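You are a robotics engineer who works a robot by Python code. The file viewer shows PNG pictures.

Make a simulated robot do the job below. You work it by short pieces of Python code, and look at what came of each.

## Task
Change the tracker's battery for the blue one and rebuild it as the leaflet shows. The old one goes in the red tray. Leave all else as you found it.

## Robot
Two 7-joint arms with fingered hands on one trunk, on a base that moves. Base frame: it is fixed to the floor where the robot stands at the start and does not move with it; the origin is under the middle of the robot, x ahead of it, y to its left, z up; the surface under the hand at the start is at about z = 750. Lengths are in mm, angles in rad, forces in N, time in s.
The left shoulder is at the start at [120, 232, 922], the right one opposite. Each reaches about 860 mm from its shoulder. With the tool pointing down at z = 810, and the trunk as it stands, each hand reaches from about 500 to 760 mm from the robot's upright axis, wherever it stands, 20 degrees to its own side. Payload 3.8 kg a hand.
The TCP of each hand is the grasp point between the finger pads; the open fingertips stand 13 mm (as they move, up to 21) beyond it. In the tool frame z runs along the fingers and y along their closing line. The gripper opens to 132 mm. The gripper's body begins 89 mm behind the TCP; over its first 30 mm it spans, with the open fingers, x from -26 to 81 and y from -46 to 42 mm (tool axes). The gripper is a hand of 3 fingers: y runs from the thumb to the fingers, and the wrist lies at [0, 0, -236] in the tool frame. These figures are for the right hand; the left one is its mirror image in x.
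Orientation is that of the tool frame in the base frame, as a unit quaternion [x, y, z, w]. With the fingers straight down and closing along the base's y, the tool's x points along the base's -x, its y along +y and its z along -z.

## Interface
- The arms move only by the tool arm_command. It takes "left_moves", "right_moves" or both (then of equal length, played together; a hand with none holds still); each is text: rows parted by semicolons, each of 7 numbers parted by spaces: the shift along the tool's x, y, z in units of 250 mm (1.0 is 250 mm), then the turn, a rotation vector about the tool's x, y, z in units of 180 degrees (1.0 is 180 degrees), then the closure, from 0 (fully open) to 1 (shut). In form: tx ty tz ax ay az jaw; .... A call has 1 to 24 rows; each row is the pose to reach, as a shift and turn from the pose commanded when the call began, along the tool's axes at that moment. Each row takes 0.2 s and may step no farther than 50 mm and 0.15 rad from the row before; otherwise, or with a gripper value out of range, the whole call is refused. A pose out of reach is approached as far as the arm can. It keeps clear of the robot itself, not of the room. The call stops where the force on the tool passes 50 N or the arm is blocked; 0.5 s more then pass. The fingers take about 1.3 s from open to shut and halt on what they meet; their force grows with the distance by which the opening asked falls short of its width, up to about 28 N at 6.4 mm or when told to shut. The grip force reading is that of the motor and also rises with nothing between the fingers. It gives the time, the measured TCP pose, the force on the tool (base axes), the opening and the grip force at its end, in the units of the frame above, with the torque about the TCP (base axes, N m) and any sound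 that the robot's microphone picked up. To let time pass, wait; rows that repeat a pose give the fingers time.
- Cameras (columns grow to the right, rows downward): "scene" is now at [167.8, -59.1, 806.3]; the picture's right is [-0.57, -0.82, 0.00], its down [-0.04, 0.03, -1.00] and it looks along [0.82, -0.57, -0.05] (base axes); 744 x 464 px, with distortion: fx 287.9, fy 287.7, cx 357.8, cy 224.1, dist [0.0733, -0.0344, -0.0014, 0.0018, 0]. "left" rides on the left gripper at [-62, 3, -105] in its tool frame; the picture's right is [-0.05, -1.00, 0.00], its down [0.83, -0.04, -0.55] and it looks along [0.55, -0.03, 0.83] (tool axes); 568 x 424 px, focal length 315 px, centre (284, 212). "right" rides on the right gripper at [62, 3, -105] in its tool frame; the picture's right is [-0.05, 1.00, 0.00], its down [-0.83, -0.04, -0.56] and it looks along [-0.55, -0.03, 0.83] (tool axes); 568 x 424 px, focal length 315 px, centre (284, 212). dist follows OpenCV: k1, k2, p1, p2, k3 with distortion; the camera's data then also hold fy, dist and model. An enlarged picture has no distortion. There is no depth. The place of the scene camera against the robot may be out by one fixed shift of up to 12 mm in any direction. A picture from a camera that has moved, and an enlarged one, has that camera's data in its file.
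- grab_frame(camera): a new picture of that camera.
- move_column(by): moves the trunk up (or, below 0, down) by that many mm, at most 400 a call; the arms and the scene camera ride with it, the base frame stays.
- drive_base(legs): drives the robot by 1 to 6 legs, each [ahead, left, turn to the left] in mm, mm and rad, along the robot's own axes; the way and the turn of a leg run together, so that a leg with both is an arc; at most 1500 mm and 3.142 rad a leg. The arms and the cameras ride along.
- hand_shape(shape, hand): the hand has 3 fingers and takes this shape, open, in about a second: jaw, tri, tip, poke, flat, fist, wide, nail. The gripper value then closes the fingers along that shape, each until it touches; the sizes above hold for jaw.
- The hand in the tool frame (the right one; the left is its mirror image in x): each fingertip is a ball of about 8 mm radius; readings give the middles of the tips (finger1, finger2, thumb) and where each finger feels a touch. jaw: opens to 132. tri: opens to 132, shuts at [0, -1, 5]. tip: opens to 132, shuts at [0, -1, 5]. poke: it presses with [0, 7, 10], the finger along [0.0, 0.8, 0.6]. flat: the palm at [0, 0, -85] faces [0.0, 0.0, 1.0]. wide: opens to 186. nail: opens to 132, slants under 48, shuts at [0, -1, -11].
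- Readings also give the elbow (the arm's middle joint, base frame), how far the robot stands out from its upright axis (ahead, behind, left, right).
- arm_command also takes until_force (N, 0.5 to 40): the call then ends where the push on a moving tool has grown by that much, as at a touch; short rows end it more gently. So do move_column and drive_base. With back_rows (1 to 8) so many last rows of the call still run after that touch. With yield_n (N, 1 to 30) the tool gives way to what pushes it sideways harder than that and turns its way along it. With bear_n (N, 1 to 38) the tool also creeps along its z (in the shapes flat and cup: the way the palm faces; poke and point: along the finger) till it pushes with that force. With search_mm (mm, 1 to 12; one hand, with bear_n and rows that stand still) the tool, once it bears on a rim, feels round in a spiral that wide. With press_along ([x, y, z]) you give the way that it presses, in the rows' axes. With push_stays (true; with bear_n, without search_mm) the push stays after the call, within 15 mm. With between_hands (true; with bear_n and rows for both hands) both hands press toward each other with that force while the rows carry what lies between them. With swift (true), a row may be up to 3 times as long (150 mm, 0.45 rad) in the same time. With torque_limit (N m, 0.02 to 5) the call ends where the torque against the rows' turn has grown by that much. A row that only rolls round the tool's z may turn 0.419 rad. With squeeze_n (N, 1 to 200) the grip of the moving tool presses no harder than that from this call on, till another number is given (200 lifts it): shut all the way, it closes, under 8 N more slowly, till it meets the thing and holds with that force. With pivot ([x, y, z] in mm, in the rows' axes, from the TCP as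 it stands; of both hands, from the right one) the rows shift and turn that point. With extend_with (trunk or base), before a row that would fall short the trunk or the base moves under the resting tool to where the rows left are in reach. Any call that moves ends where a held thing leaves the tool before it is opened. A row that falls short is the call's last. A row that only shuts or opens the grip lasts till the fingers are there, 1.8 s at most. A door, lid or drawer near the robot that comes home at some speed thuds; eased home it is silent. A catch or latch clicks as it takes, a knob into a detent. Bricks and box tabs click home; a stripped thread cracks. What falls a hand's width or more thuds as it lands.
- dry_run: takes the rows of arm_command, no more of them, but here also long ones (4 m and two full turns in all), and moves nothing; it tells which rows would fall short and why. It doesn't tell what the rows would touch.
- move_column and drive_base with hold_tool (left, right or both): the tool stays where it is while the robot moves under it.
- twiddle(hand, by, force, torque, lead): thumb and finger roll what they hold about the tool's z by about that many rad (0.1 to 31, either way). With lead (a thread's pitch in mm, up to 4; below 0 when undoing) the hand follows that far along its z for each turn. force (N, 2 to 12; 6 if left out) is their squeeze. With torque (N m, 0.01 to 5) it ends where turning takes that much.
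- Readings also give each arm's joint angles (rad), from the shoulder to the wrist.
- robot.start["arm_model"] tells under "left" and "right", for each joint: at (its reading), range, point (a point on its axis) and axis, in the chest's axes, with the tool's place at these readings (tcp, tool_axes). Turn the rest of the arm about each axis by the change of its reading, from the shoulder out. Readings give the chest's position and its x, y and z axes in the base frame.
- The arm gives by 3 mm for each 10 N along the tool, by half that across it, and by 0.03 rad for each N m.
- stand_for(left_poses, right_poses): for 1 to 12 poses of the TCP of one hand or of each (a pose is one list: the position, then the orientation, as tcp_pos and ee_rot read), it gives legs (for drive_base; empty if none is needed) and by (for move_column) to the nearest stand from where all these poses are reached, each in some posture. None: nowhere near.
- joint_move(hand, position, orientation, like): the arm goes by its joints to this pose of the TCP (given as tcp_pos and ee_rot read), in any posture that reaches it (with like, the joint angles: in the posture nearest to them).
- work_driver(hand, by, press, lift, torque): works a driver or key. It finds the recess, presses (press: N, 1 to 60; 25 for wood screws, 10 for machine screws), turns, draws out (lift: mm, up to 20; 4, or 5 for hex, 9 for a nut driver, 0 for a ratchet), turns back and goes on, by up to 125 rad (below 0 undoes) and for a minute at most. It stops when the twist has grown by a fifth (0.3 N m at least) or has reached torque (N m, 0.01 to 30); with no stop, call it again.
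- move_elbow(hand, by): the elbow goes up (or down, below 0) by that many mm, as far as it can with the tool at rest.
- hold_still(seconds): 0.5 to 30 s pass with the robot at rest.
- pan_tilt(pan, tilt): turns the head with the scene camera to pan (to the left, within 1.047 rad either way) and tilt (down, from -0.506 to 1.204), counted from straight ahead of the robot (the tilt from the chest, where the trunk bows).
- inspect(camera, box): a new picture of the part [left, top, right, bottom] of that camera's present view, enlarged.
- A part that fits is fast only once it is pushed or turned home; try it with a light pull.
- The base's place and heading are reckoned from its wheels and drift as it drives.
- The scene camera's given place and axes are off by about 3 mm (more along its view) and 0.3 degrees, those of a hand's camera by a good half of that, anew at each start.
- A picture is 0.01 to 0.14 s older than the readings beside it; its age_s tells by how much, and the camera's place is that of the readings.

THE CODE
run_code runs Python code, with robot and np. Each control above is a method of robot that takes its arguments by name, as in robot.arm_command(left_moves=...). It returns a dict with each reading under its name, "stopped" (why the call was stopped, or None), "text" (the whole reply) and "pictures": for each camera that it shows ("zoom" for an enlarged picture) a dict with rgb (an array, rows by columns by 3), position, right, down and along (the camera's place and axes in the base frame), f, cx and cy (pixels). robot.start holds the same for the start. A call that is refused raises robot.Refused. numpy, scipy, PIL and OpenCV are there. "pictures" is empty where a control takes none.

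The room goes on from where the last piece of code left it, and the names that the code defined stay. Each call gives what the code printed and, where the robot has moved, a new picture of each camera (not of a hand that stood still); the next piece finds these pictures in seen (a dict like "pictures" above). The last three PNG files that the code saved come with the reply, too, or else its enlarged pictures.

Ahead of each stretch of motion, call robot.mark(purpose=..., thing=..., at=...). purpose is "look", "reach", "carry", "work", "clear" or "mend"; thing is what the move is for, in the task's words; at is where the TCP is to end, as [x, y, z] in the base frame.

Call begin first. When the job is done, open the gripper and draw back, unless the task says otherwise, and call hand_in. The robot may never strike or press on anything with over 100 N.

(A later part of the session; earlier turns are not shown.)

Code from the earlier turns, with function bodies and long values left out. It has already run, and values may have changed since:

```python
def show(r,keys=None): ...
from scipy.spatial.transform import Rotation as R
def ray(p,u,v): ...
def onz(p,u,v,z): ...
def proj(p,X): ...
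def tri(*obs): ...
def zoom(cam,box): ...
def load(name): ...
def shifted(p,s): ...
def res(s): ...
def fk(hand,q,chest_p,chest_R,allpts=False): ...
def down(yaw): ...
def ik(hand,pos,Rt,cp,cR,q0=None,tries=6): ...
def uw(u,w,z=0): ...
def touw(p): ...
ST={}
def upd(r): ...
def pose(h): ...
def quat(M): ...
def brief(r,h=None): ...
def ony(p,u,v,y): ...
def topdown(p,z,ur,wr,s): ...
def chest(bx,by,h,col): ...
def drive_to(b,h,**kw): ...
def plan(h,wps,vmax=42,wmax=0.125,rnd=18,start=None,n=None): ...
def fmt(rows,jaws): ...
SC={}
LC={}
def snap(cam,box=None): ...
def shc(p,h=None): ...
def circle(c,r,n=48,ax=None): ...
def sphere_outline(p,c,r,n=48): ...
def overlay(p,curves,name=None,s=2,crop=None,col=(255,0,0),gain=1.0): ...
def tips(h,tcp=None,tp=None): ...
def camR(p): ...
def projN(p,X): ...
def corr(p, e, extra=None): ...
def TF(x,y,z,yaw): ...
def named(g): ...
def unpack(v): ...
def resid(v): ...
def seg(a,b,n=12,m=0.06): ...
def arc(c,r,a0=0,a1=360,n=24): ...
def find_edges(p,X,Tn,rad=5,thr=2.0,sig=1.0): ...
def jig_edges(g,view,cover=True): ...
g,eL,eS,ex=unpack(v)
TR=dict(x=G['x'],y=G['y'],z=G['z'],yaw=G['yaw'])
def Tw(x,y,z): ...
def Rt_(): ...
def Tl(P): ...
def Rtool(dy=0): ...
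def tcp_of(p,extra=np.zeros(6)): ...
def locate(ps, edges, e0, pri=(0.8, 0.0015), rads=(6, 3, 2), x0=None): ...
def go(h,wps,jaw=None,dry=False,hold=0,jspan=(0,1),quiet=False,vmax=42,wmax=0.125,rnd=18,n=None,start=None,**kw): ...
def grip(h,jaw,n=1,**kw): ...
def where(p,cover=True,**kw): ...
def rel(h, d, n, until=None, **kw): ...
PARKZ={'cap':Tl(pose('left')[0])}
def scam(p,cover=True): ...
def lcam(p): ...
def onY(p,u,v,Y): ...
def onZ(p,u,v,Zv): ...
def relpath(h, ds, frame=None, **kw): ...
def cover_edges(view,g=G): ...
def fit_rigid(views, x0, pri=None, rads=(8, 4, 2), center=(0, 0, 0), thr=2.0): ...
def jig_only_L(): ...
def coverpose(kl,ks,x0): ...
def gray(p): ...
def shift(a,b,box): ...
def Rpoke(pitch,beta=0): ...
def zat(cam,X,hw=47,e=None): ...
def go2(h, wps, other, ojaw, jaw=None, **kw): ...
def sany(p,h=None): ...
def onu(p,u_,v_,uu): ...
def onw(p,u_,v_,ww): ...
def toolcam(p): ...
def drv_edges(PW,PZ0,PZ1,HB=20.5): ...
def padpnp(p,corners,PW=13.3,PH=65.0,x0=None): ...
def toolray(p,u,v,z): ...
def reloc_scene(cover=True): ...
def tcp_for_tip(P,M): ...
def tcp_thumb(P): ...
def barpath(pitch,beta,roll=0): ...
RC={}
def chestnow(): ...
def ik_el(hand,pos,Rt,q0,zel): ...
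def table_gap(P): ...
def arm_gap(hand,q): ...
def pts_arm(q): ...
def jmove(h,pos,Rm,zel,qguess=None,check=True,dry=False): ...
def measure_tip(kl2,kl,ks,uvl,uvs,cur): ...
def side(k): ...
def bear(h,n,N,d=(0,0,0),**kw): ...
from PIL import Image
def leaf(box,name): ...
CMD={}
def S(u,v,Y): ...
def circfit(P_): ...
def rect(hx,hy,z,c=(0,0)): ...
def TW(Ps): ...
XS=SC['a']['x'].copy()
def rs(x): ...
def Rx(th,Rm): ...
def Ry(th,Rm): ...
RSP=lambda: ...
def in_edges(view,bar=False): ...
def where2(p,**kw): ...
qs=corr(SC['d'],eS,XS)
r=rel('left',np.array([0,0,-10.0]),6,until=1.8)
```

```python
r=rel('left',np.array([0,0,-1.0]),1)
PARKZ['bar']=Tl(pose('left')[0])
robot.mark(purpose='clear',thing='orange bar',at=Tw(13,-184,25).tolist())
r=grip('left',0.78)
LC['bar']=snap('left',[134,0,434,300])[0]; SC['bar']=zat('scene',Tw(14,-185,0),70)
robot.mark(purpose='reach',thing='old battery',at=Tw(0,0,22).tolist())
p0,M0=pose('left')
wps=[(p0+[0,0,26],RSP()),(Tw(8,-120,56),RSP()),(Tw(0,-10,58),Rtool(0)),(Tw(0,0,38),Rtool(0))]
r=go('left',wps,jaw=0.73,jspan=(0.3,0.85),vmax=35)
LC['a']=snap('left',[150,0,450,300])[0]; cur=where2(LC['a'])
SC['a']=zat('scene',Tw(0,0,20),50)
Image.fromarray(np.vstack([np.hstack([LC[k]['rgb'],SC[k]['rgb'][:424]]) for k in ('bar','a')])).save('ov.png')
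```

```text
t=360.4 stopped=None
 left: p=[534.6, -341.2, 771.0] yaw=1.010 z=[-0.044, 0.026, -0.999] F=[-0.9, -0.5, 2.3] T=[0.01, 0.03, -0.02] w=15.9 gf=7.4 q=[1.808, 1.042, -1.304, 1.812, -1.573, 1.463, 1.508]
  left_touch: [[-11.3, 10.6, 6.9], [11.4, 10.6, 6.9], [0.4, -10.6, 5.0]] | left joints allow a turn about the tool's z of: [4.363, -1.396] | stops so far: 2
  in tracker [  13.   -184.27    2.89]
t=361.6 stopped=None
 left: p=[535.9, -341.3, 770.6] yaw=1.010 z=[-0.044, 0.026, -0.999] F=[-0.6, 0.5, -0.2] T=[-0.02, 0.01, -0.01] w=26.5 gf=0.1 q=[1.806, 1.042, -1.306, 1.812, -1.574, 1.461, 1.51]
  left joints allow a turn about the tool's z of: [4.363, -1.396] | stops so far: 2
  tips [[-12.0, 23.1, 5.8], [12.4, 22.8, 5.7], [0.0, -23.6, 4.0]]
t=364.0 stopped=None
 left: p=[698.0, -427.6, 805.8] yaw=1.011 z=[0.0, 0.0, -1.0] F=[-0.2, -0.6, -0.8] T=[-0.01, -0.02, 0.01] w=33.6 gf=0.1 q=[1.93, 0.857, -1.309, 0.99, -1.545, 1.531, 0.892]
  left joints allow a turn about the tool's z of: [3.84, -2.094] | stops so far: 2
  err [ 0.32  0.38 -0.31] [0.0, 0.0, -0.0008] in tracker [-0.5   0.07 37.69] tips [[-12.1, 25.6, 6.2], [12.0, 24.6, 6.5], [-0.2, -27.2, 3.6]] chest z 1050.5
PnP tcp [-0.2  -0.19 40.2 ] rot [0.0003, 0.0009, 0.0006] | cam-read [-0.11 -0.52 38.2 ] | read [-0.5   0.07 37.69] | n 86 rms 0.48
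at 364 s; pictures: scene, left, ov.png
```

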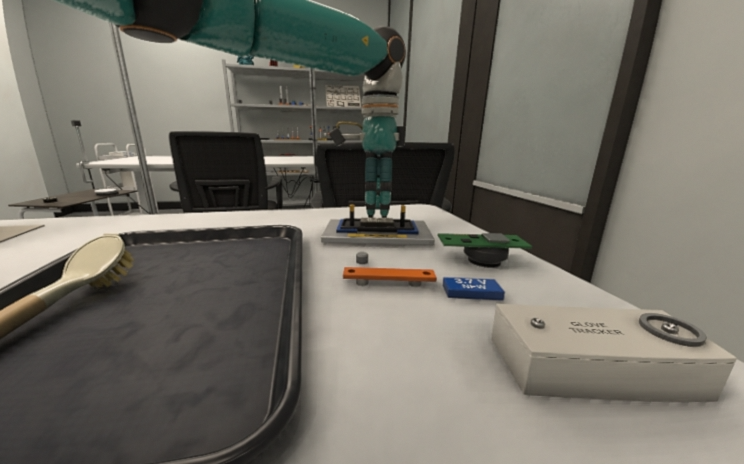

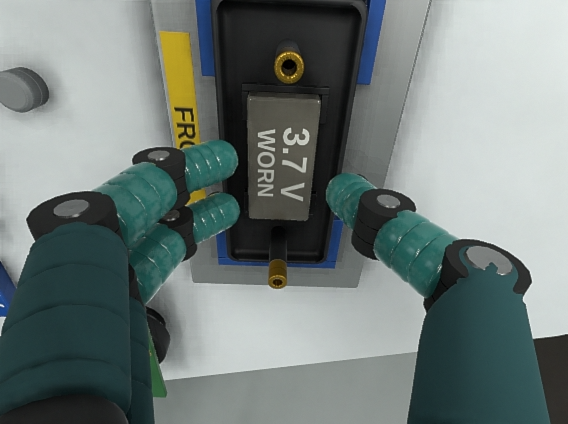

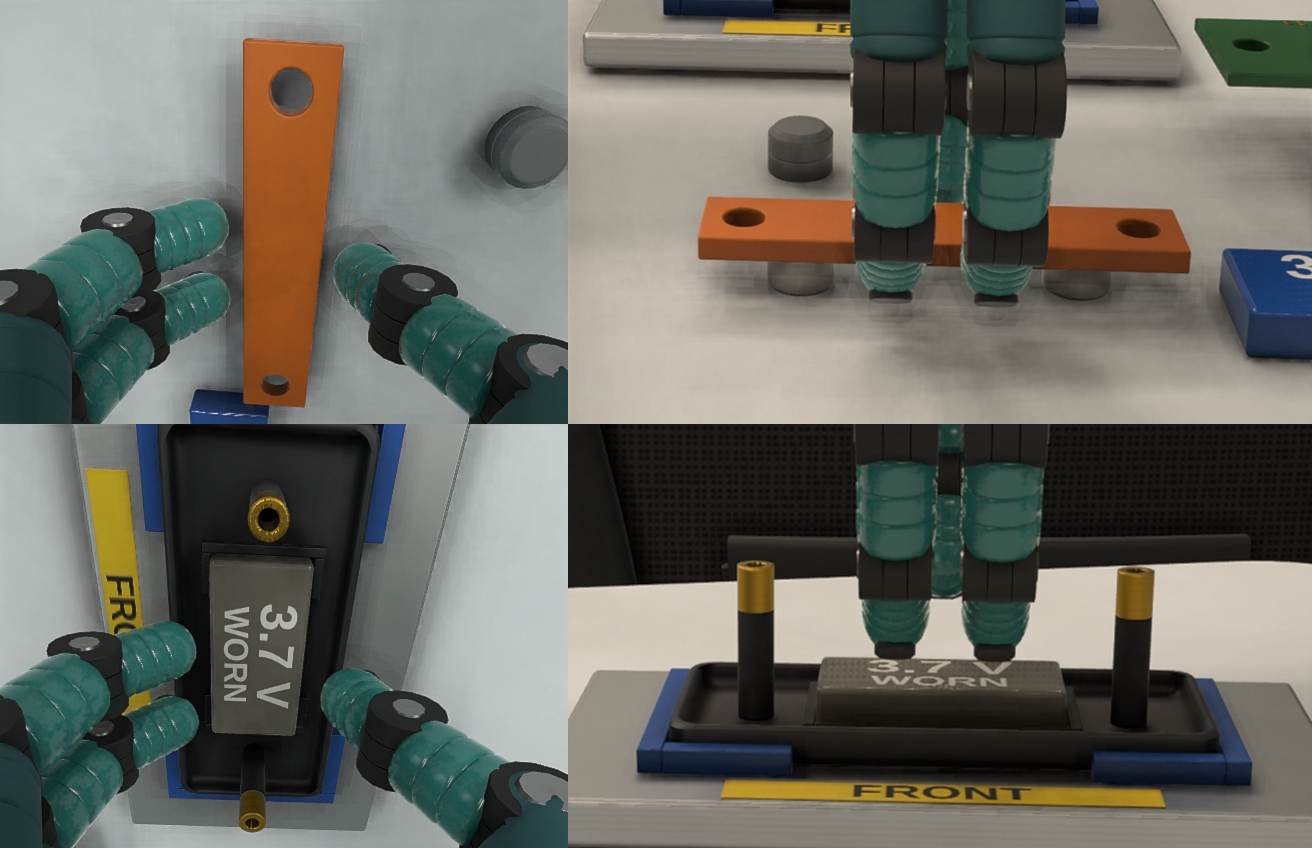

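```python
r=go('left',[(Tw(0,-1.6,27.5),Rtool(0))],start=cur,jaw=0.765)
CMD['left']=None
LC['b']=snap('left',[150,0,450,300])[0]; cur=where2(LC['b']); print('tips by PnP',[Tl(t) for t in tips('left',cur)])
ql=lcam(LC['b'])
overlay(ql,[TW(rect(29.3,14.75,15.3)),TW(rect(61.5,25.3,9.7))]+[TW(circle(Tl(t),7.5)) for t in tips('left',cur)],'ov.png',s=2.2,gain=1.5)
RC['a']=zat('right',Tw(0,0,15),40); Image.fromarray(RC['a']['rgb']).save('ov2.png')
```

```text
t=364.9 stopped=None
 left: p=[697.1, -426.3, 793.0] yaw=1.011 z=[0.001, -0.002, -1.0] F=[0.1, -0.6, 0.0] T=[0.0, 0.0, 0.0] w=29.8 gf=0.1 q=[1.909, 0.853, -1.312, 0.997, -1.552, 1.51, 0.897]
  left joints allow a turn about the tool's z of: [3.84, -2.094] | stops so far: 2
  err [ 0.78  0.83 -2.61] [-0.0017, -0.001, -0.0008] in tracker [-1.12 -1.38 24.89] tips [[-11.5, 23.3, 4.8], [12.0, 22.7, 4.6], [0.4, -24.5, 4.0]] chest z 1050.5
PnP tcp [-1.87 -2.08 25.29] rot [0.0025, 0.0021, 0.0008] | cam-read [-2.   -3.16 25.28] | read [-1.12 -1.38 24.89] | n 54 rms 0.89
tips by PnP [array([-13.36, -25.38,  20.45]), array([ 10.14, -24.76,  20.61]), array([-1.5 , 22.43, 21.35])]
at 365 s; pictures: scene, left, ov.png, ov2.png
```

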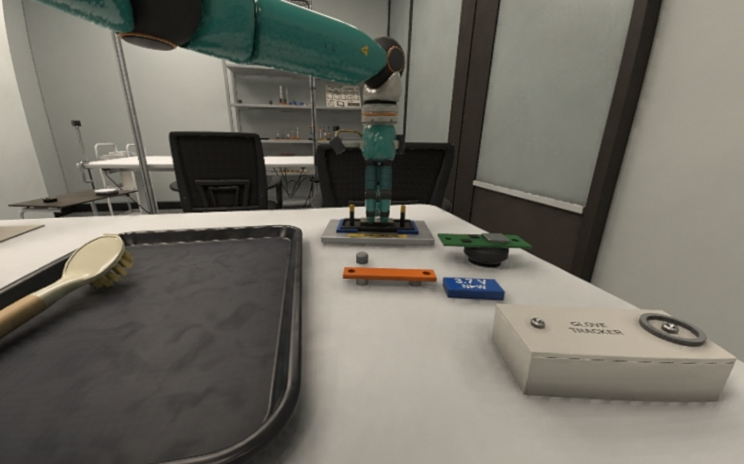

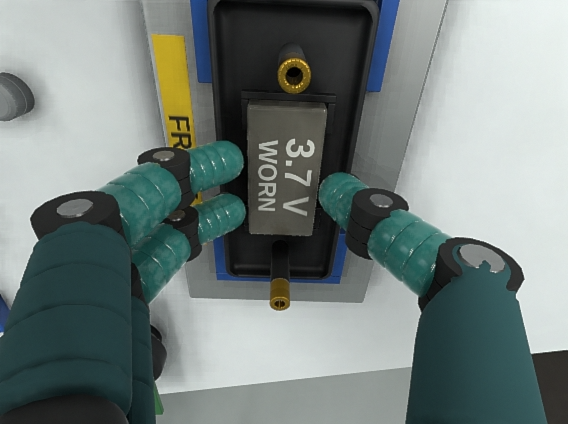

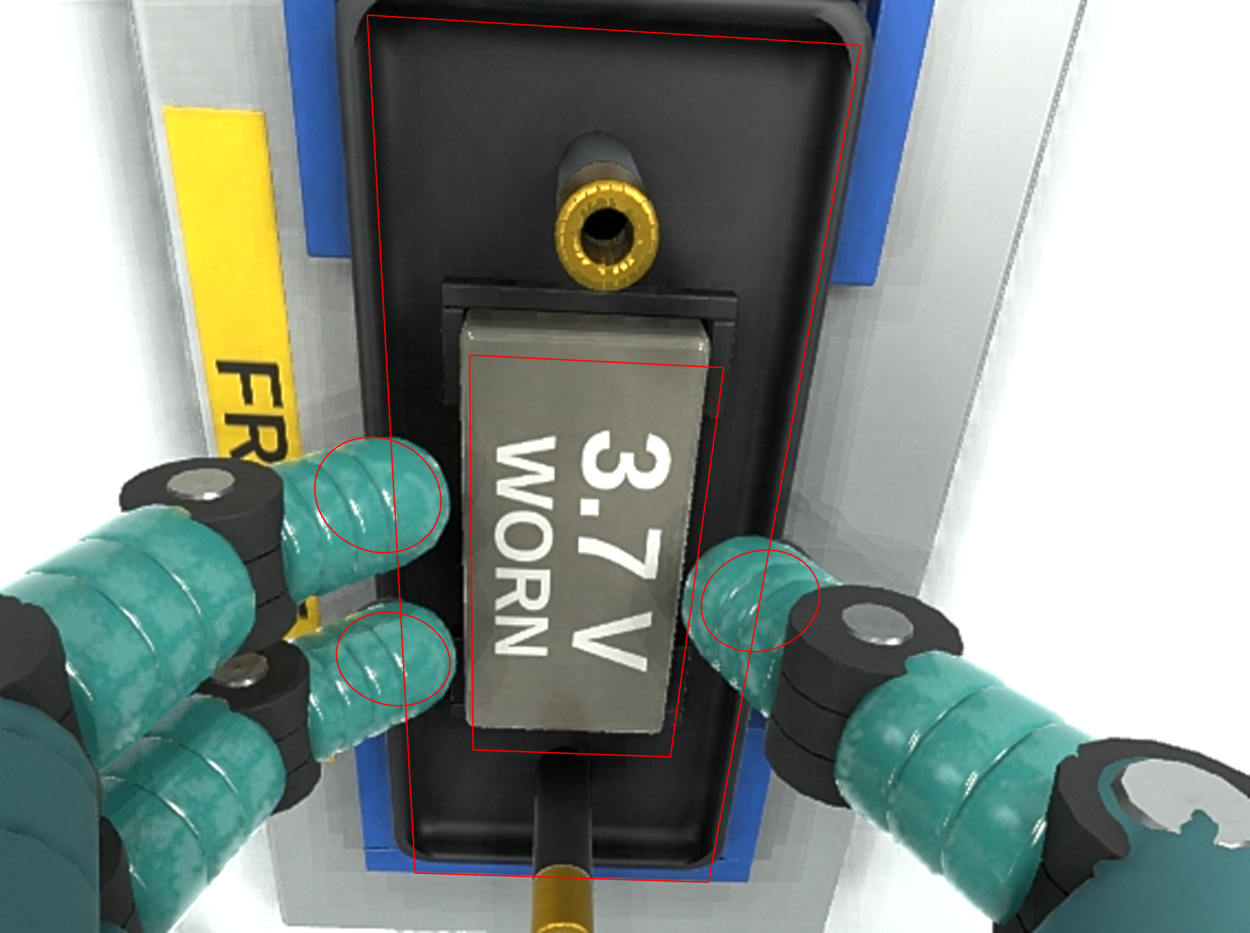

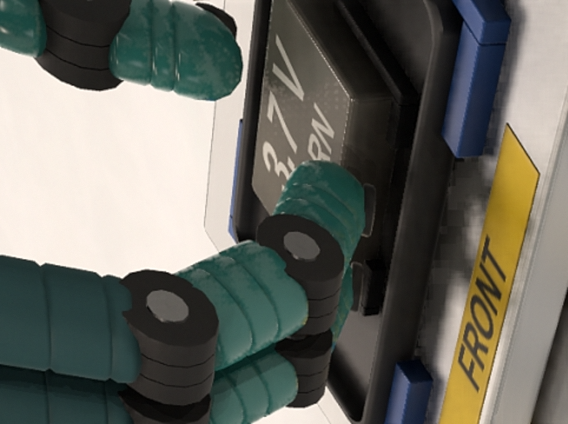

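```python
def edge_score(q,Xw,Tw_):
    m,nv,ok=find_edges(q,Xw,Tw_,3); e=((projN(q,Xw)-m)*nv).sum(1); return float((ok*np.exp(-0.5*(e/0.8)**2)).sum())
def where2(p,edges=None,quiet=False):
    E=edges if edges is not None else in_edges('L'); X,Tn=E; Xw=X@Rt_().T+[TR['x'],TR['y'],TR['z']]; Tw_=Tn@Rt_().T
    Mc=camR(p); best=None
    for d in [(0,0,0),(0,0,2.5),(2,0,2.5),(-2,0,2.5),(0,2,2.5),(0,-2,2.5),(2,0,0),(-2,0,0),(0,2,0),(0,-2,0),(0,0,5)]:
        x0=np.r_[Mc.T@Rt_()@np.array(d,float),0,0,0]
        x,n_,rms=locate([p],E,eL,pri=(3,0.002),rads=(8,4,2.5,2),x0=x0); sc=edge_score(corr(p,eL,x),Xw,Tw_)
        if best is None or sc>best[0]: best=(sc,x,n_,rms)
    sc,x,n_,rms=best; cur=tcp_of(p,x); p['x']=x
    if not quiet: print('PnP tcp',Tl(cur[0]),'rot',np.round(R.from_matrix(Rt_().T@cur[1]@Rtool().T@Rt_()).as_rotvec(),4).tolist(),'| cam-read',Tl(tcp_of(p)[0]),'| read',Tl(pose('left')[0]),'| n',n_,'score',round(sc),'rms',round(rms,2))
    return cur
cur=where2(LC['b']); print('tips by PnP',[Tl(t) for t in tips('left',cur)])
ql=lcam(LC['b'])
overlay(ql,[TW(rect(29.3,14.75,15.3)),TW(rect(61.5,25.3,9.7))]+[TW(circle(Tl(t),7.5)) for t in tips('left',cur)],'ov.png',s=2.2,gain=1.5)
```

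```text
PnP tcp [-0.22 -1.27 28.08] rot [0.0015, 0.001, 0.0007] | cam-read [-2.   -3.16 25.28] | read [-1.12 -1.38 24.89] | n 71 score 65 rms 0.48
tips by PnP [array([-11.71, -24.57,  23.25]), array([ 11.79, -23.95,  23.43]), array([ 0.15, 23.24, 24.11])]
at 365 s; pictures: ov.png
```

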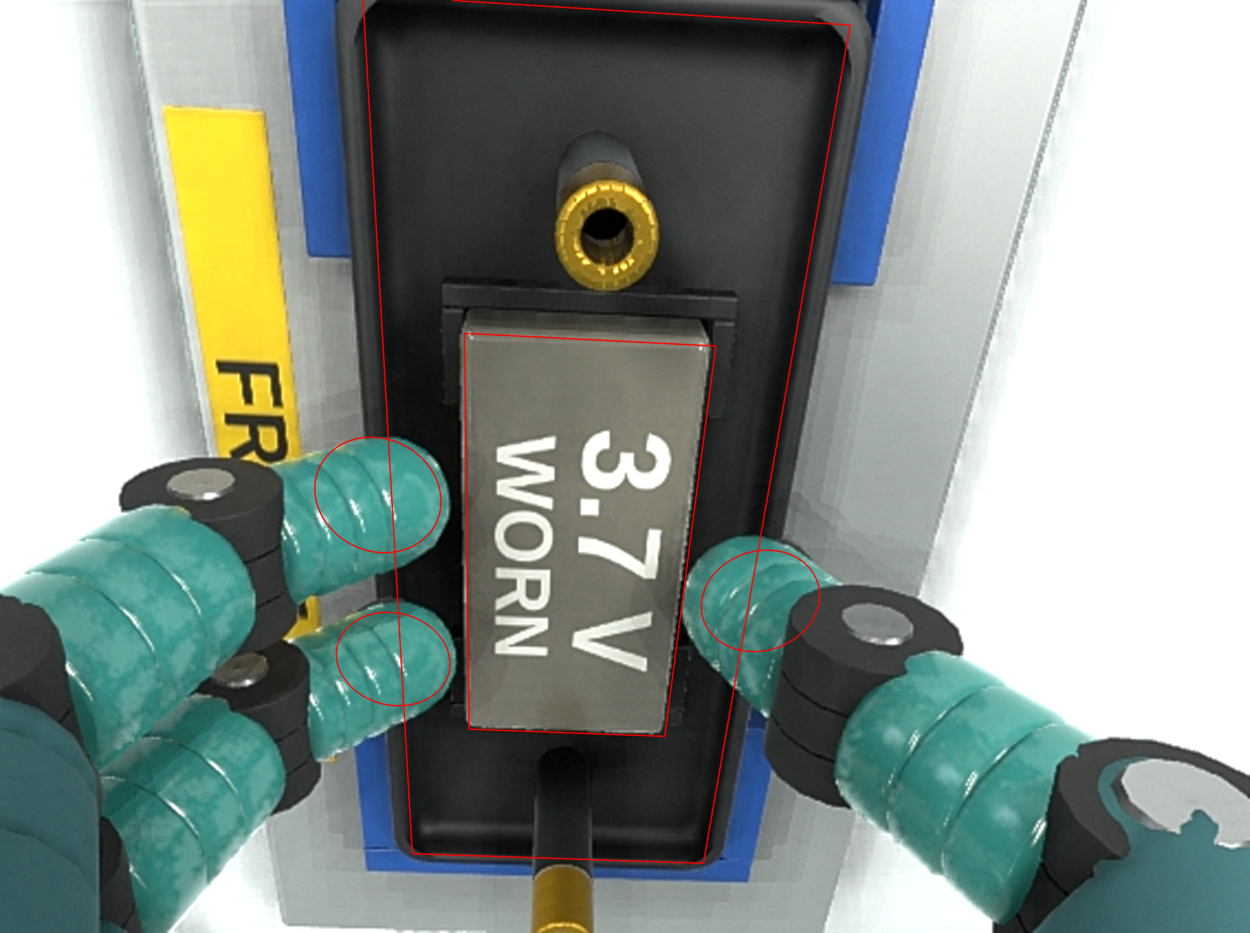

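```python
r=relpath('left',[(0,-0.1,-2),(0,-0.2,-4),(0,-0.3,-5.5),(0,-0.3,-7),(0,-0.3,-8.5),(0,-0.3,-10)],until_force=2.0)
LC['b']=snap('left',[150,0,450,300])[0]; cur=where2(LC['b']); print('tips by PnP',[Tl(t) for t in tips('left',cur)])
def touches(cur): return [Tl(cur[0]+cur[1]@np.array(t,float)) if t is not None and not isinstance(t,str) else None for t in ST.get('left_touch',[])]
print(r.get('left_touch'))
RC['a']=zat('right',Tw(0,0,15),40); SC['a']=zat('scene',Tw(0,0,15),30)
Image.fromarray(np.hstack([np.rot90(RC['a']['rgb'],-1)[60:484],SC['a']['rgb'][:424]])).save('ov.png')
```

```text
t=366.6 stopped=stopped in row 6 (left hand): the force on the tool changed by as much as was asked; the commanded pose now lies on the row's line, as far along as the tool got
 left: p=[697.6, -427.1, 788.7] yaw=1.011 z=[0.001, -0.002, -1.0] F=[0.0, 0.6, 0.8] T=[-0.02, -0.04, -0.01] w=31.2 gf=0.1 q=[1.904, 0.848, -1.314, 0.988, -1.557, 1.501, 0.895]
  left_touch: [-, -, [-0.2, -27.2, 14.0]] | left joints allow a turn about the tool's z of: [3.84, -2.094] | stops so far: 2 | stopped in row 6 (left hand): the force on the tool changed by as much as was asked; the commanded pose now lies on the row's line, as far along as the tool got
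  in tracker [-0.71 -0.53 20.59]
PnP tcp [ 0.25 -0.58 23.08] rot [0.003, -0.0003, 0.001] | cam-read [ 0.41 -1.39 20.36] | read [-0.71 -0.53 20.59] | n 68 score 61 rms 0.46
tips by PnP [array([-11.82, -23.97,  16.61]), array([ 12.98, -24.75,  17.92]), array([ 0.73, 25.23, 19.16])]
[None, None, [-0.2, -27.2, 14.0]]
at 367 s; pictures: scene, left, ov.png
```

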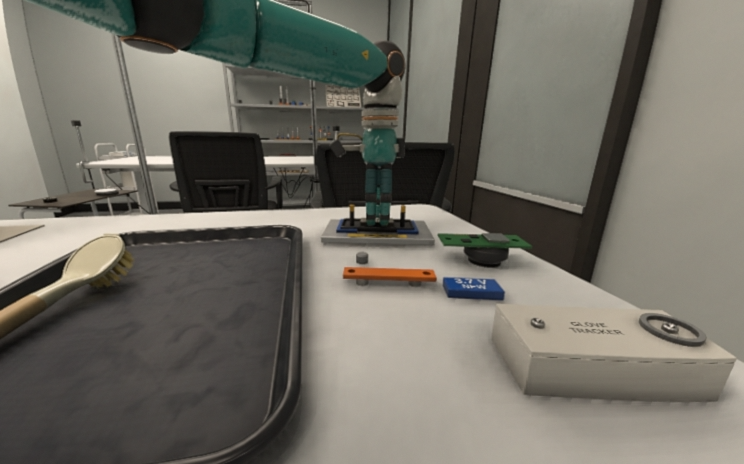

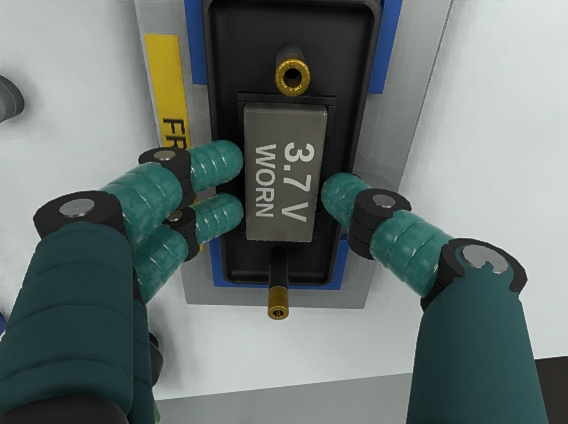

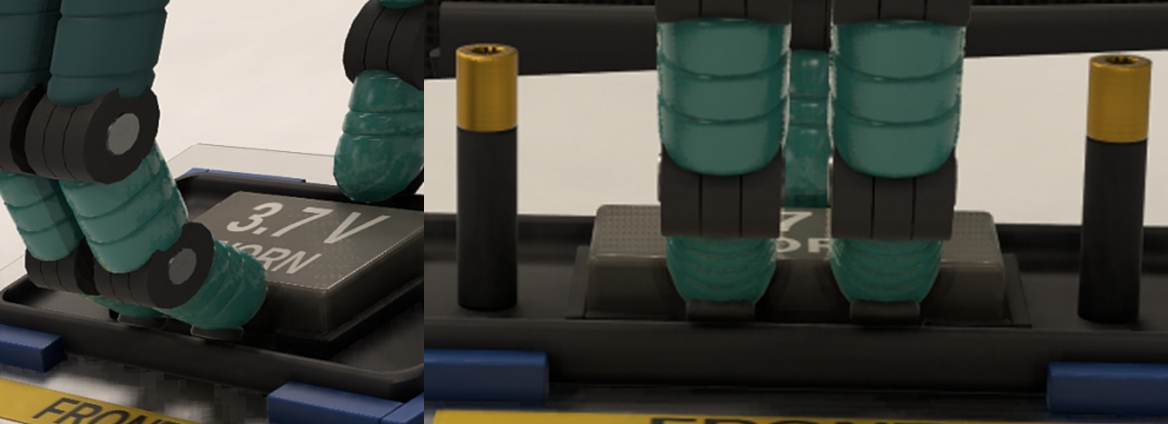

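```python
r=grip('left',0.86,squeeze_n=1.5)
r=bear('left',4,3.5)
print(r['left_fingertips'])
LC['b']=snap('left',[150,0,450,300])[0]; cur=where2(LC['b']); print('tips by PnP',[Tl(t) for t in tips('left',cur)],'touch',touches(cur))
RC['a']=zat('right',Tw(0,0,15),40); SC['a']=zat('scene',Tw(0,0,15),30)
Image.fromarray(np.hstack([np.rot90(RC['a']['rgb'],-1)[60:484],SC['a']['rgb'][:424]])).save('ov.png')
```

```text
t=367.4 stopped=None
 left: p=[697.5, -427.2, 789.0] yaw=1.012 z=[0.001, -0.002, -1.0] F=[0.2, 0.2, 1.4] T=[0.0, 0.0, 0.01] w=26.1 gf=1.6 q=[1.904, 0.846, -1.314, 0.988, -1.555, 1.503, 0.894]
  left_touch: [[-11.7, 13.8, 7.7], -, [0.6, -16.3, 7.8]] | left joints allow a turn about the tool's z of: [3.84, -2.094] | stops so far: 2
  tips [[-12.3, 21.4, 5.9], [12.0, 21.5, 4.5], [0.5, -22.0, 4.0]]
t=368.4 stopped=None
 left: p=[697.4, -427.3, 788.2] yaw=1.012 z=[0.001, -0.002, -1.0] F=[0.3, -0.1, 2.6] T=[0.01, 0.0, -0.03] w=26.3 gf=1.7 q=[1.902, 0.846, -1.314, 0.986, -1.557, 1.499, 0.894]
  left_touch: [[-11.4, 13.7, 7.5], [12.2, 14.4, 8.4], [-0.1, -16.4, 7.9]] | left joints allow a turn about the tool's z of: [3.84, -2.094] | stops so far: 2
  in tracker [-0.43 -0.6  20.09] [0.21, -0.21, 2.07]
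[[-12.3, 21.4, 5.9], [12.0, 21.5, 4.5], [0.5, -22.0, 4.0]]
PnP tcp [ 0.52 -0.61 22.34] rot [0.0009, -0.0011, 0.0013] | cam-read [ 0.17 -0.85 19.32] | read [-0.43 -0.6  20.09] | n 67 score 62 rms 0.45
tips by PnP [array([-11.74, -22.02,  16.41]), array([ 12.56, -22.09,  17.83]), array([ 1.  , 21.39, 18.36])] touch [array([-10.85, -14.32,  14.82]), array([ 12.75, -14.99,  13.94]), array([ 0.41, 15.79, 14.46])]
at 368 s; pictures: scene, left, ov.png
```

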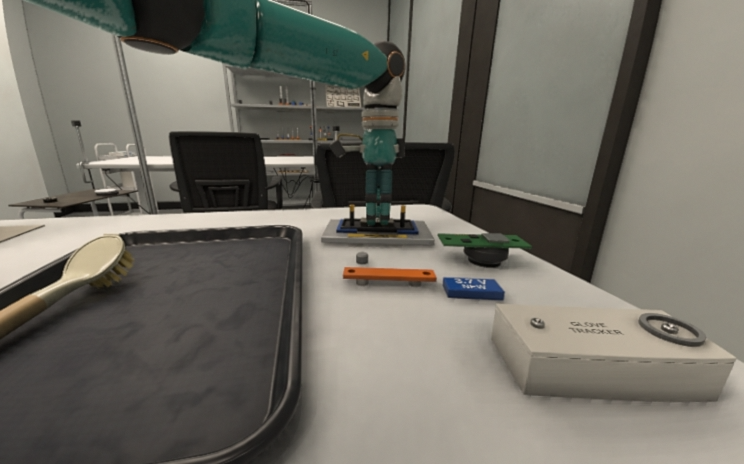

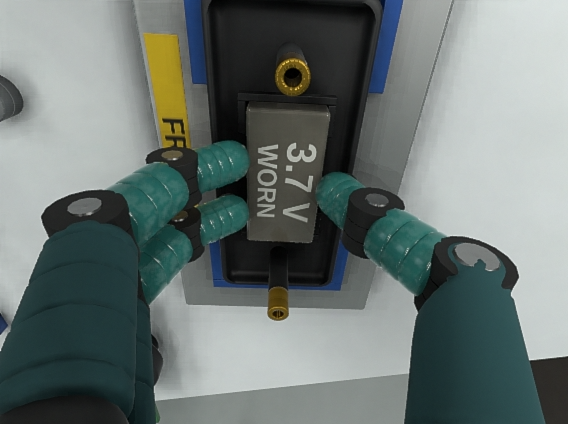

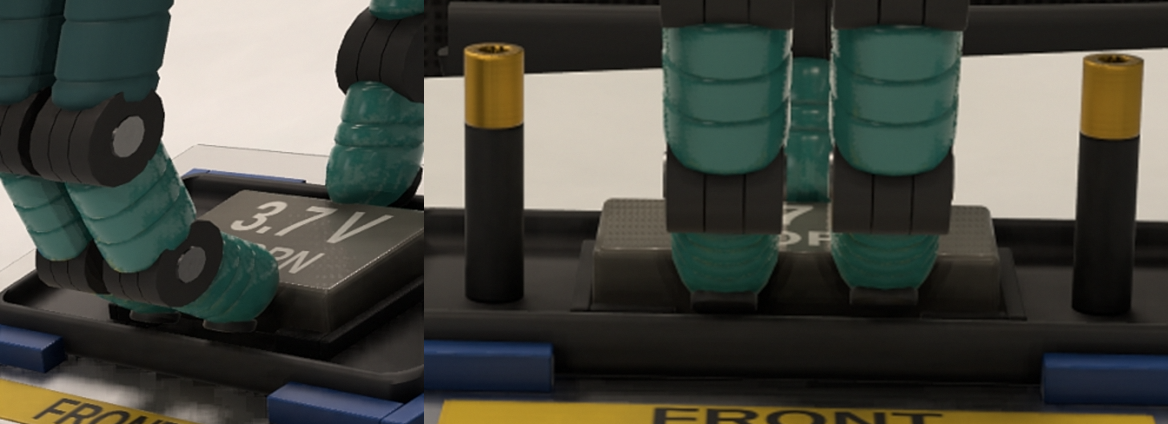

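```python
r=bear('left',6,7)
print(r['left_fingertips'])
LC['b']=snap('left',[150,0,450,300])[0]; cur=where2(LC['b']); print('tips by PnP',[Tl(t) for t in tips('left',cur)],'touch',touches(cur))
RC['a']=zat('right',Tw(0,0,15),40); SC['a']=zat('scene',Tw(0,0,15),30)
Image.fromarray(np.hstack([np.rot90(RC['a']['rgb'],-1)[60:484],SC['a']['rgb'][:424]])).save('ov.png')
```

```text
t=369.8 stopped=None
 left: p=[696.9, -427.5, 785.2] yaw=1.011 z=[0.002, -0.004, -1.0] F=[-0.2, 0.2, 6.1] T=[0.0, 0.0, 0.02] w=27.2 gf=1.5 q=[1.899, 0.848, -1.314, 0.991, -1.559, 1.494, 0.895]
  left_touch: [[-10.7, 19.2, 8.1], [11.7, 13.6, 6.1], [-1.0, -18.3, 6.5]] | left joints allow a turn about the tool's z of: [3.84, -2.094] | stops so far: 2
  in tracker [ 0.   -0.91 17.09] [0.52, -0.29, 4.78]
[[-12.3, 21.4, 5.9], [12.0, 21.5, 4.5], [0.5, -22.0, 4.0]]
PnP tcp [ 0.48 -0.86 20.99] rot [0.0053, -0.0017, 0.0003] | cam-read [-0.47 -2.19 18.26] | read [ 0.   -0.91 17.09] | n 68 score 60 rms 0.54
tips by PnP [array([-11.8 , -22.23,  14.95]), array([ 12.49, -22.34,  16.39]), array([ 0.98, 21.16, 17.11])] touch [array([-10.2 , -20.02,  12.77]), array([ 12.19, -14.43,  14.84]), array([-0.52, 17.47, 14.58])]
at 370 s; pictures: scene, ov.png
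```

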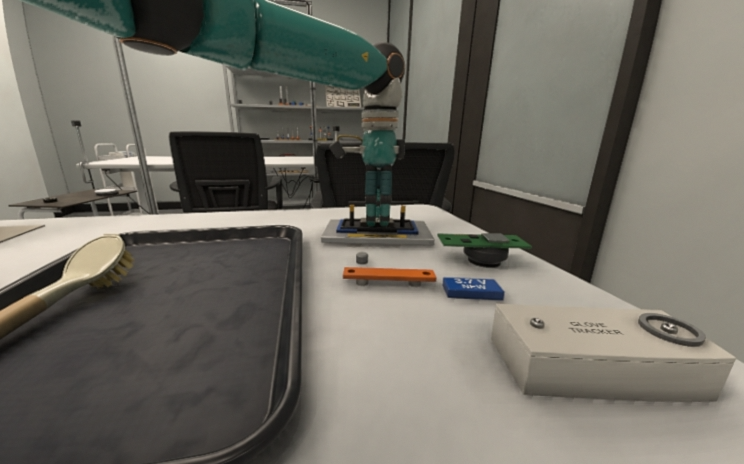

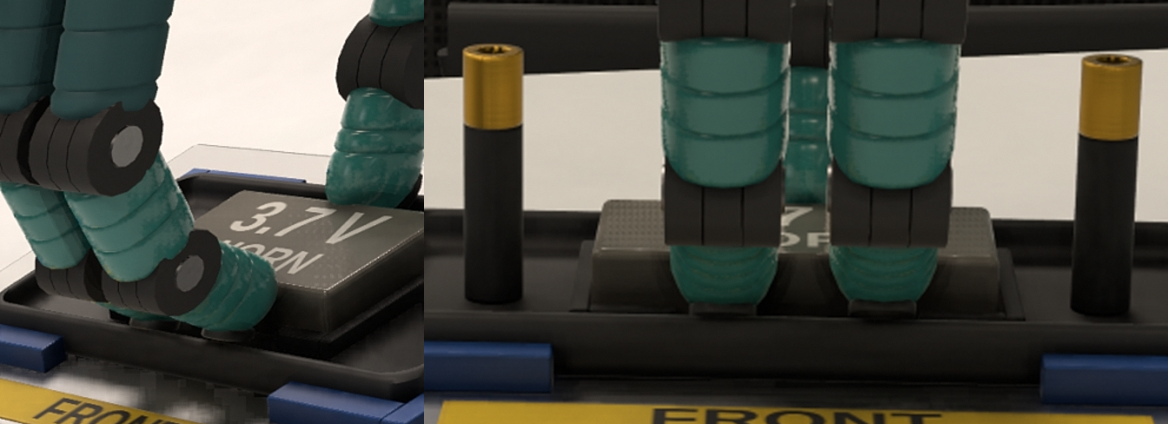

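```python
r=bear('left',3,6,squeeze_n=7)
robot.mark(purpose='carry',thing='old battery',at=uw(407,640,775).tolist())
r=relpath('left',[(0,0.4,3),(0,0.6,6),(0,0.6,10),(0,0.6,15),(0,0.6,20)])
print(r['left_fingertips'])
LC['b']=snap('left',[150,0,450,300])[0]
RC['a']=zat('right',Tw(0,0,25),40); SC['a']=zat('scene',Tw(0,0,25),30)
Image.fromarray(np.hstack([np.rot90(RC['a']['rgb'],-1)[60:484],SC['a']['rgb'][:424]])).save('ov.png')
```

```text
t=370.6 stopped=None
 left: p=[697.0, -427.6, 784.8] yaw=1.011 z=[0.001, -0.002, -1.0] F=[0.0, -0.6, 5.7] T=[-0.01, 0.0, 0.0] w=27.5 gf=7.3 q=[1.899, 0.846, -1.314, 0.99, -1.559, 1.496, 0.895]
  left_touch: [[-11.6, 13.9, 4.8], [11.9, 13.9, 5.6], [-0.2, -16.7, 5.5]] | left joints allow a turn about the tool's z of: [3.84, -2.094] | stops so far: 2
  in tracker [ 0.03 -0.78 16.69] [-0.04, -0.1, 5.64]
t=371.9 stopped=None
 left: p=[696.7, -426.3, 802.5] yaw=1.011 z=[0.0, 0.0, -1.0] F=[0.5, 0.3, -0.7] T=[-0.01, -0.04, -0.02] w=22.0 gf=6.8 q=[1.922, 0.859, -1.307, 1.0, -1.55, 1.525, 0.899]
  left_touch: [[-10.7, 10.4, 5.6], [12.0, 10.2, 6.7], [-0.6, -17.6, 12.8]] | left joints allow a turn about the tool's z of: [3.84, -2.094] | stops so far: 2
  in tracker [-0.91 -1.72 34.39]
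[[-11.9, 16.9, 3.3], [12.4, 16.9, 3.7], [0.1, -17.5, 3.5]]
at 372 s; pictures: scene, left, ov.png
```

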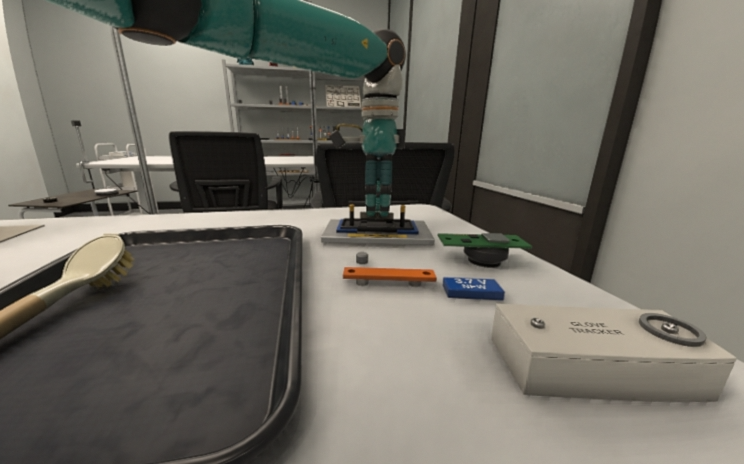

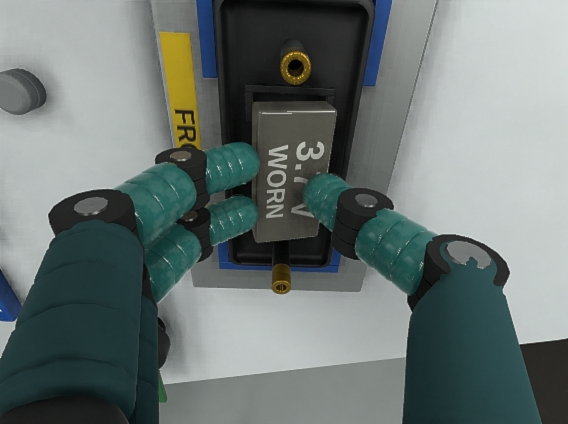

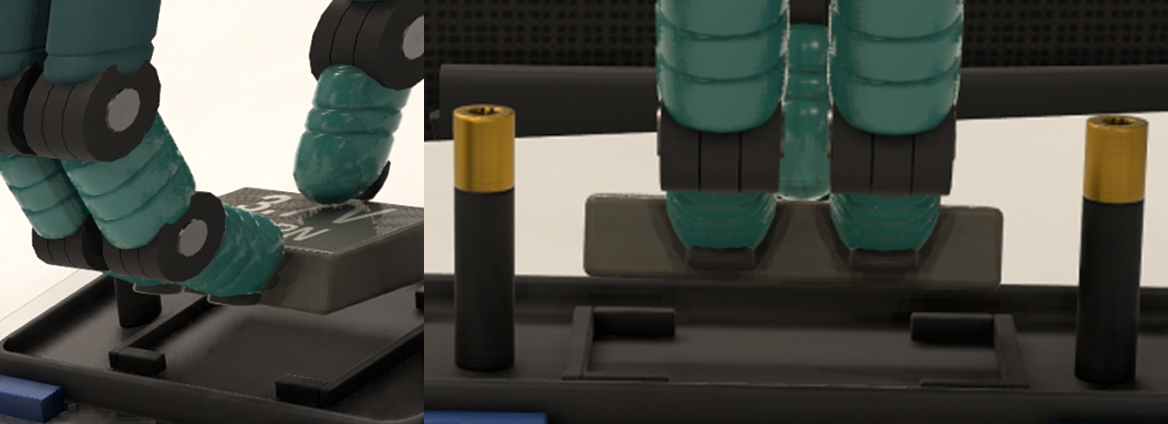

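```python
TRAY=uw(407,645,753); print(TRAY,Tl(TRAY))
LC['o1']=snap('left',[204,85,364,255])[0]
r=go('left',[(Tw(-1,-1,58),Rtool(0)),(Tw(-12,-25,74),Rtool(0))],vmax=14)
print(r['left_touch'],r['left_fingertips'])
LC['o2']=snap('left',[204,85,364,255])[0]
Image.fromarray(np.hstack([LC['o1']['rgb'],LC['o2']['rgb']])).save('ov.png')
tt=Tl(TRAY)
wps=[(Tw(-250,-130,80),Rtool(0)),(Tw(tt[0]+30,tt[1],75),Rtool(0.1)),(Tw(tt[0],tt[1],45),Rtool(0.1))]
go('left',wps,dry=True,vmax=34)
```

```text
[739.92 184.92 753.  ] [-541.87 -289.5   -15.11]
t=373.7 stopped=None
 left: p=[682.4, -405.4, 842.5] yaw=1.011 z=[-0.003, 0.001, -1.0] F=[0.7, 0.0, -1.5] T=[-0.02, 0.0, 0.01] w=22.0 gf=7.0 q=[1.957, 0.962, -1.281, 1.176, -1.517, 1.592, 0.986]
  left_touch: [[-10.6, 10.2, 6.6], [11.2, 10.0, 6.0], [-1.0, -19.1, 12.9]] | left joints allow a turn about the tool's z of: [3.84, -1.92] | stops so far: 2
  err [-0.46 -0.86  0.39] [0.0008, 0.0027, -0.0008] in tracker [-11.03 -24.93  74.39] tips [[-13.1, 16.0, 3.4], [12.4, 16.9, 3.7], [0.1, -17.5, 3.5]] chest z 1050.5
[[-10.6, 10.2, 6.6], [11.2, 10.0, 6.0], [-1.0, -19.1, 12.9]] [[-13.1, 16.0, 3.4], [12.4, 16.9, 3.7], [0.1, -17.5, 3.5]]
21 rows every row is in reach
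left fingertips at the last pose, as now bent (base frame): [[732.0, 202.0, 810.0], [720.0, 181.0, 810.0], [756.0, 176.0, 811.0]]
at 374 s; pictures: scene, left, ov.png
```

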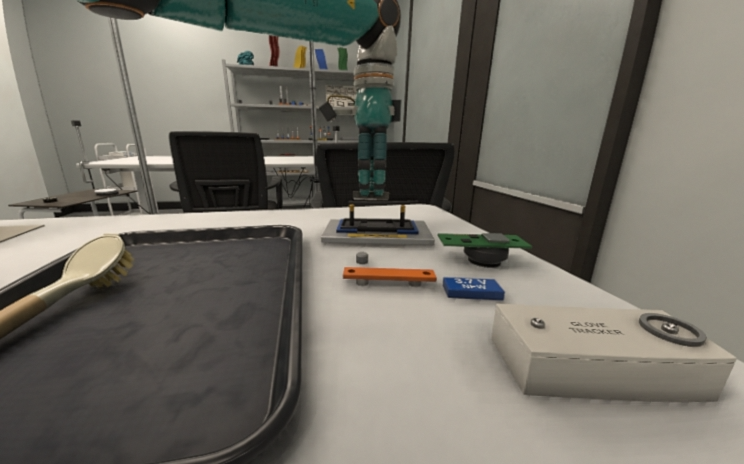

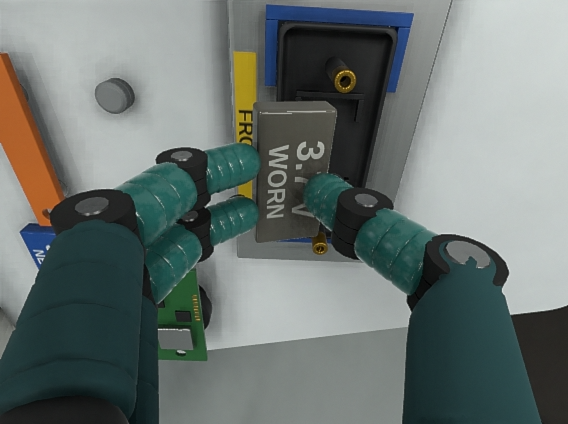

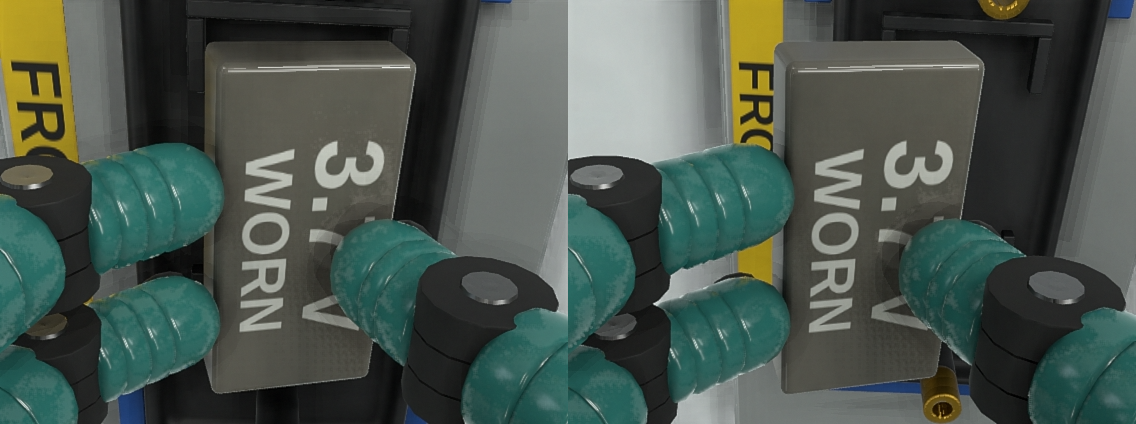

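```python
RT=down(-0.30)
wps=[(Tw(-250,-140,82),down(0.45)),(uw(380,640,848),down(-0.22)),(uw(400,645,818),RT)]
go('left',wps,dry=True,vmax=34)
robot.mark(purpose='carry',thing='old battery',at=uw(400,645,778).tolist())
r=go('left',wps,vmax=34)
print(r['left_touch'],r['left_elbow'])
```

```text
21 rows every row is in reach
left fingertips at the last pose, as now bent (base frame): [[755.0, 189.0, 814.0], [732.0, 197.0, 814.0], [734.0, 161.0, 815.0]]
t=378.4 stopped=None
 left: p=[738.2, 176.5, 818.0] yaw=-0.301 z=[0.001, 0.004, -1.0] F=[-0.3, 0.6, -1.1] T=[-0.01, 0.02, -0.03] w=19.1 gf=1.9 q=[1.67, 2.506, -1.758, 1.922, -1.223, 1.091, -1.299]
  left_touch: [[-11.1, 9.8, 6.7], [11.6, 10.1, 6.6], [-0.7, -19.2, 13.5]] | left joints allow a turn about the tool's z of: [1.745, -5.061] | stops so far: 2
  err [ 0.47 -1.77  0.  ] [0.004, -0.0006, -0.001] in tracker [-533.82 -286.48   49.89] tips [[-12.1, 16.3, 5.8], [12.5, 17.1, 5.1], [-0.2, -16.9, 4.5]] chest z 1050.0
[[-11.1, 9.8, 6.7], [11.6, 10.1, 6.6], [-0.7, -19.2, 13.5]] [496.1, 295.6, 1182.0]
at 378 s; pictures: scene, left
```

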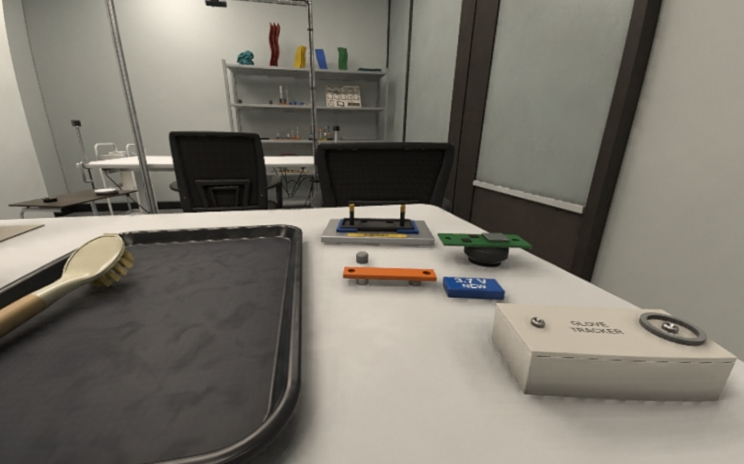

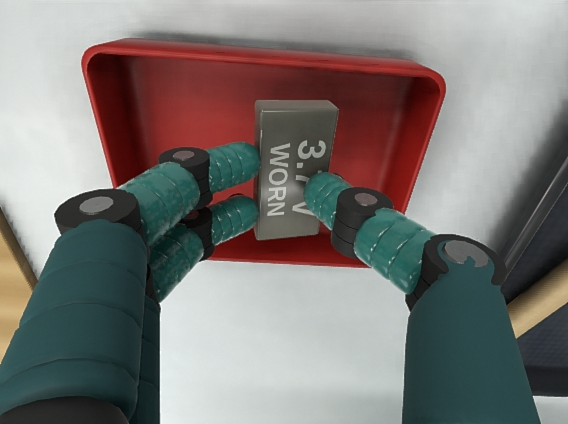

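```python
p=dict(seen['left']); p['cam']='left'; q=corr(p,eL)
cs=[onz(q,u,v,785) for u,v in [(84,50),(445,73),(380,268),(133,258)]]; print([touw(c) for c in cs], touw(pose('left')[0]))
r=go('left',[(uw(400,645,788),RT)],n=4)
r=rel('left',np.array([0,0,-12.0]),6,until=1.6)
```

```text
[array([476.52, 687.29, 785.  ]), array([335.46, 688.82, 785.  ]), array([335.82, 582.04, 785.  ]), array([478.95, 580.09, 785.  ])] [398.46 646.   818.  ]
t=379.5 stopped=stopped in row 4 (left hand): the held thing left the tool; the commanded pose is now the measured one
 left: p=[738.2, 176.6, 800.4] yaw=-0.299 z=[0.001, 0.004, -1.0] F=[-0.9, -0.1, -0.1] T=[0.02, -0.01, -0.01] w=19.1 gf=0.1 q=[1.655, 2.478, -1.801, 1.92, -1.23, 1.03, -1.295]
  left joints allow a turn about the tool's z of: [1.745, -5.236] | stops so far: 2 | stopped in row 4 (left hand): the held thing left the tool; the commanded pose is now the measured one
  err [ 0.47 -1.67 12.4 ] [0.004, -0.0006, 0.0009] in tracker [-533.91 -286.54   32.29] tips [[-12.5, 17.0, 4.1], [11.6, 18.4, 5.3], [-0.8, -17.7, 4.2]] chest z 1050.0
t=381.1 stopped=None
 left: p=[737.2, 176.9, 787.6] yaw=-0.299 z=[0.001, 0.004, -1.0] F=[0.2, -0.1, -0.2] T=[-0.01, 0.02, -0.05] w=19.1 gf=0.0 q=[1.651, 2.459, -1.831, 1.918, -1.237, 0.993, -1.29]
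  left joints allow a turn about the tool's z of: [1.745, -5.411] | stops so far: 2
  in tracker [-533.63 -287.54   19.49]
at 381 s; pictures: scene, left
```

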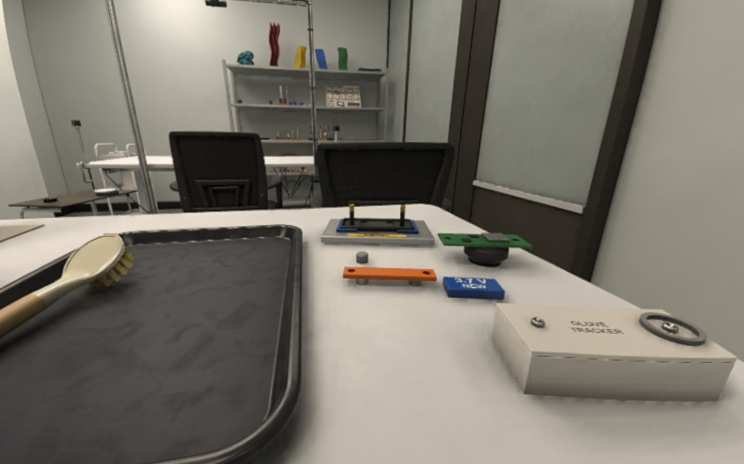

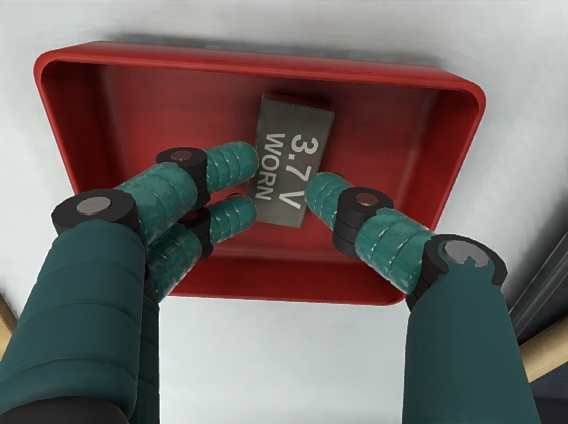

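```python
CMD['left']=None
robot.mark(purpose='reach',thing='blue battery',at=Tw(110.6,-200.4,0).tolist())
p0,M0=pose('left')
wps=[(p0+[0,0,45],M0),(Tw(-440,-270,85),down(-0.1)),(Tw(60,-205,72),Rtool(-0.05)),(Tw(110.6,-200.4,45),Rtool(0)),(Tw(110.6,-200.4,16),Rtool(0))]
go('left',wps,dry=True,vmax=40)
r=go('left',wps,jaw=0.68,jspan=(0.4,0.85),vmax=40)
LC['a']=snap('left',[174,60,394,280])[0]; SC['a']=zat('scene',Tw(110,-200,0),62); side('a')
```

```text
22 rows every row is in reach
left fingertips at the last pose, as now bent (base frame): [[462.0, -396.0, 780.0], [449.0, -416.0, 780.0], [486.0, -425.0, 781.0]]
t=385.7 stopped=None
 left: p=[471.0, -414.5, 785.0] yaw=1.008 z=[0.0, 0.0, -1.0] F=[-0.7, 0.2, 0.4] T=[-0.01, 0.01, 0.0] w=41.7 gf=0.1 q=[1.862, 0.757, -1.244, 1.646, -1.658, 1.564, 1.623]
  left joints allow a turn about the tool's z of: [4.538, -1.396] | stops so far: 2
  err [1.87 0.86 0.89] [0.0, 0.0, -0.0035] in tracker [ 108.88 -199.27   16.89] tips [[-12.3, 28.7, 5.3], [11.6, 29.5, 4.6], [-0.6, -29.7, 3.6]] chest z 1051.1
at 386 s; pictures: scene, left, ov.png
```

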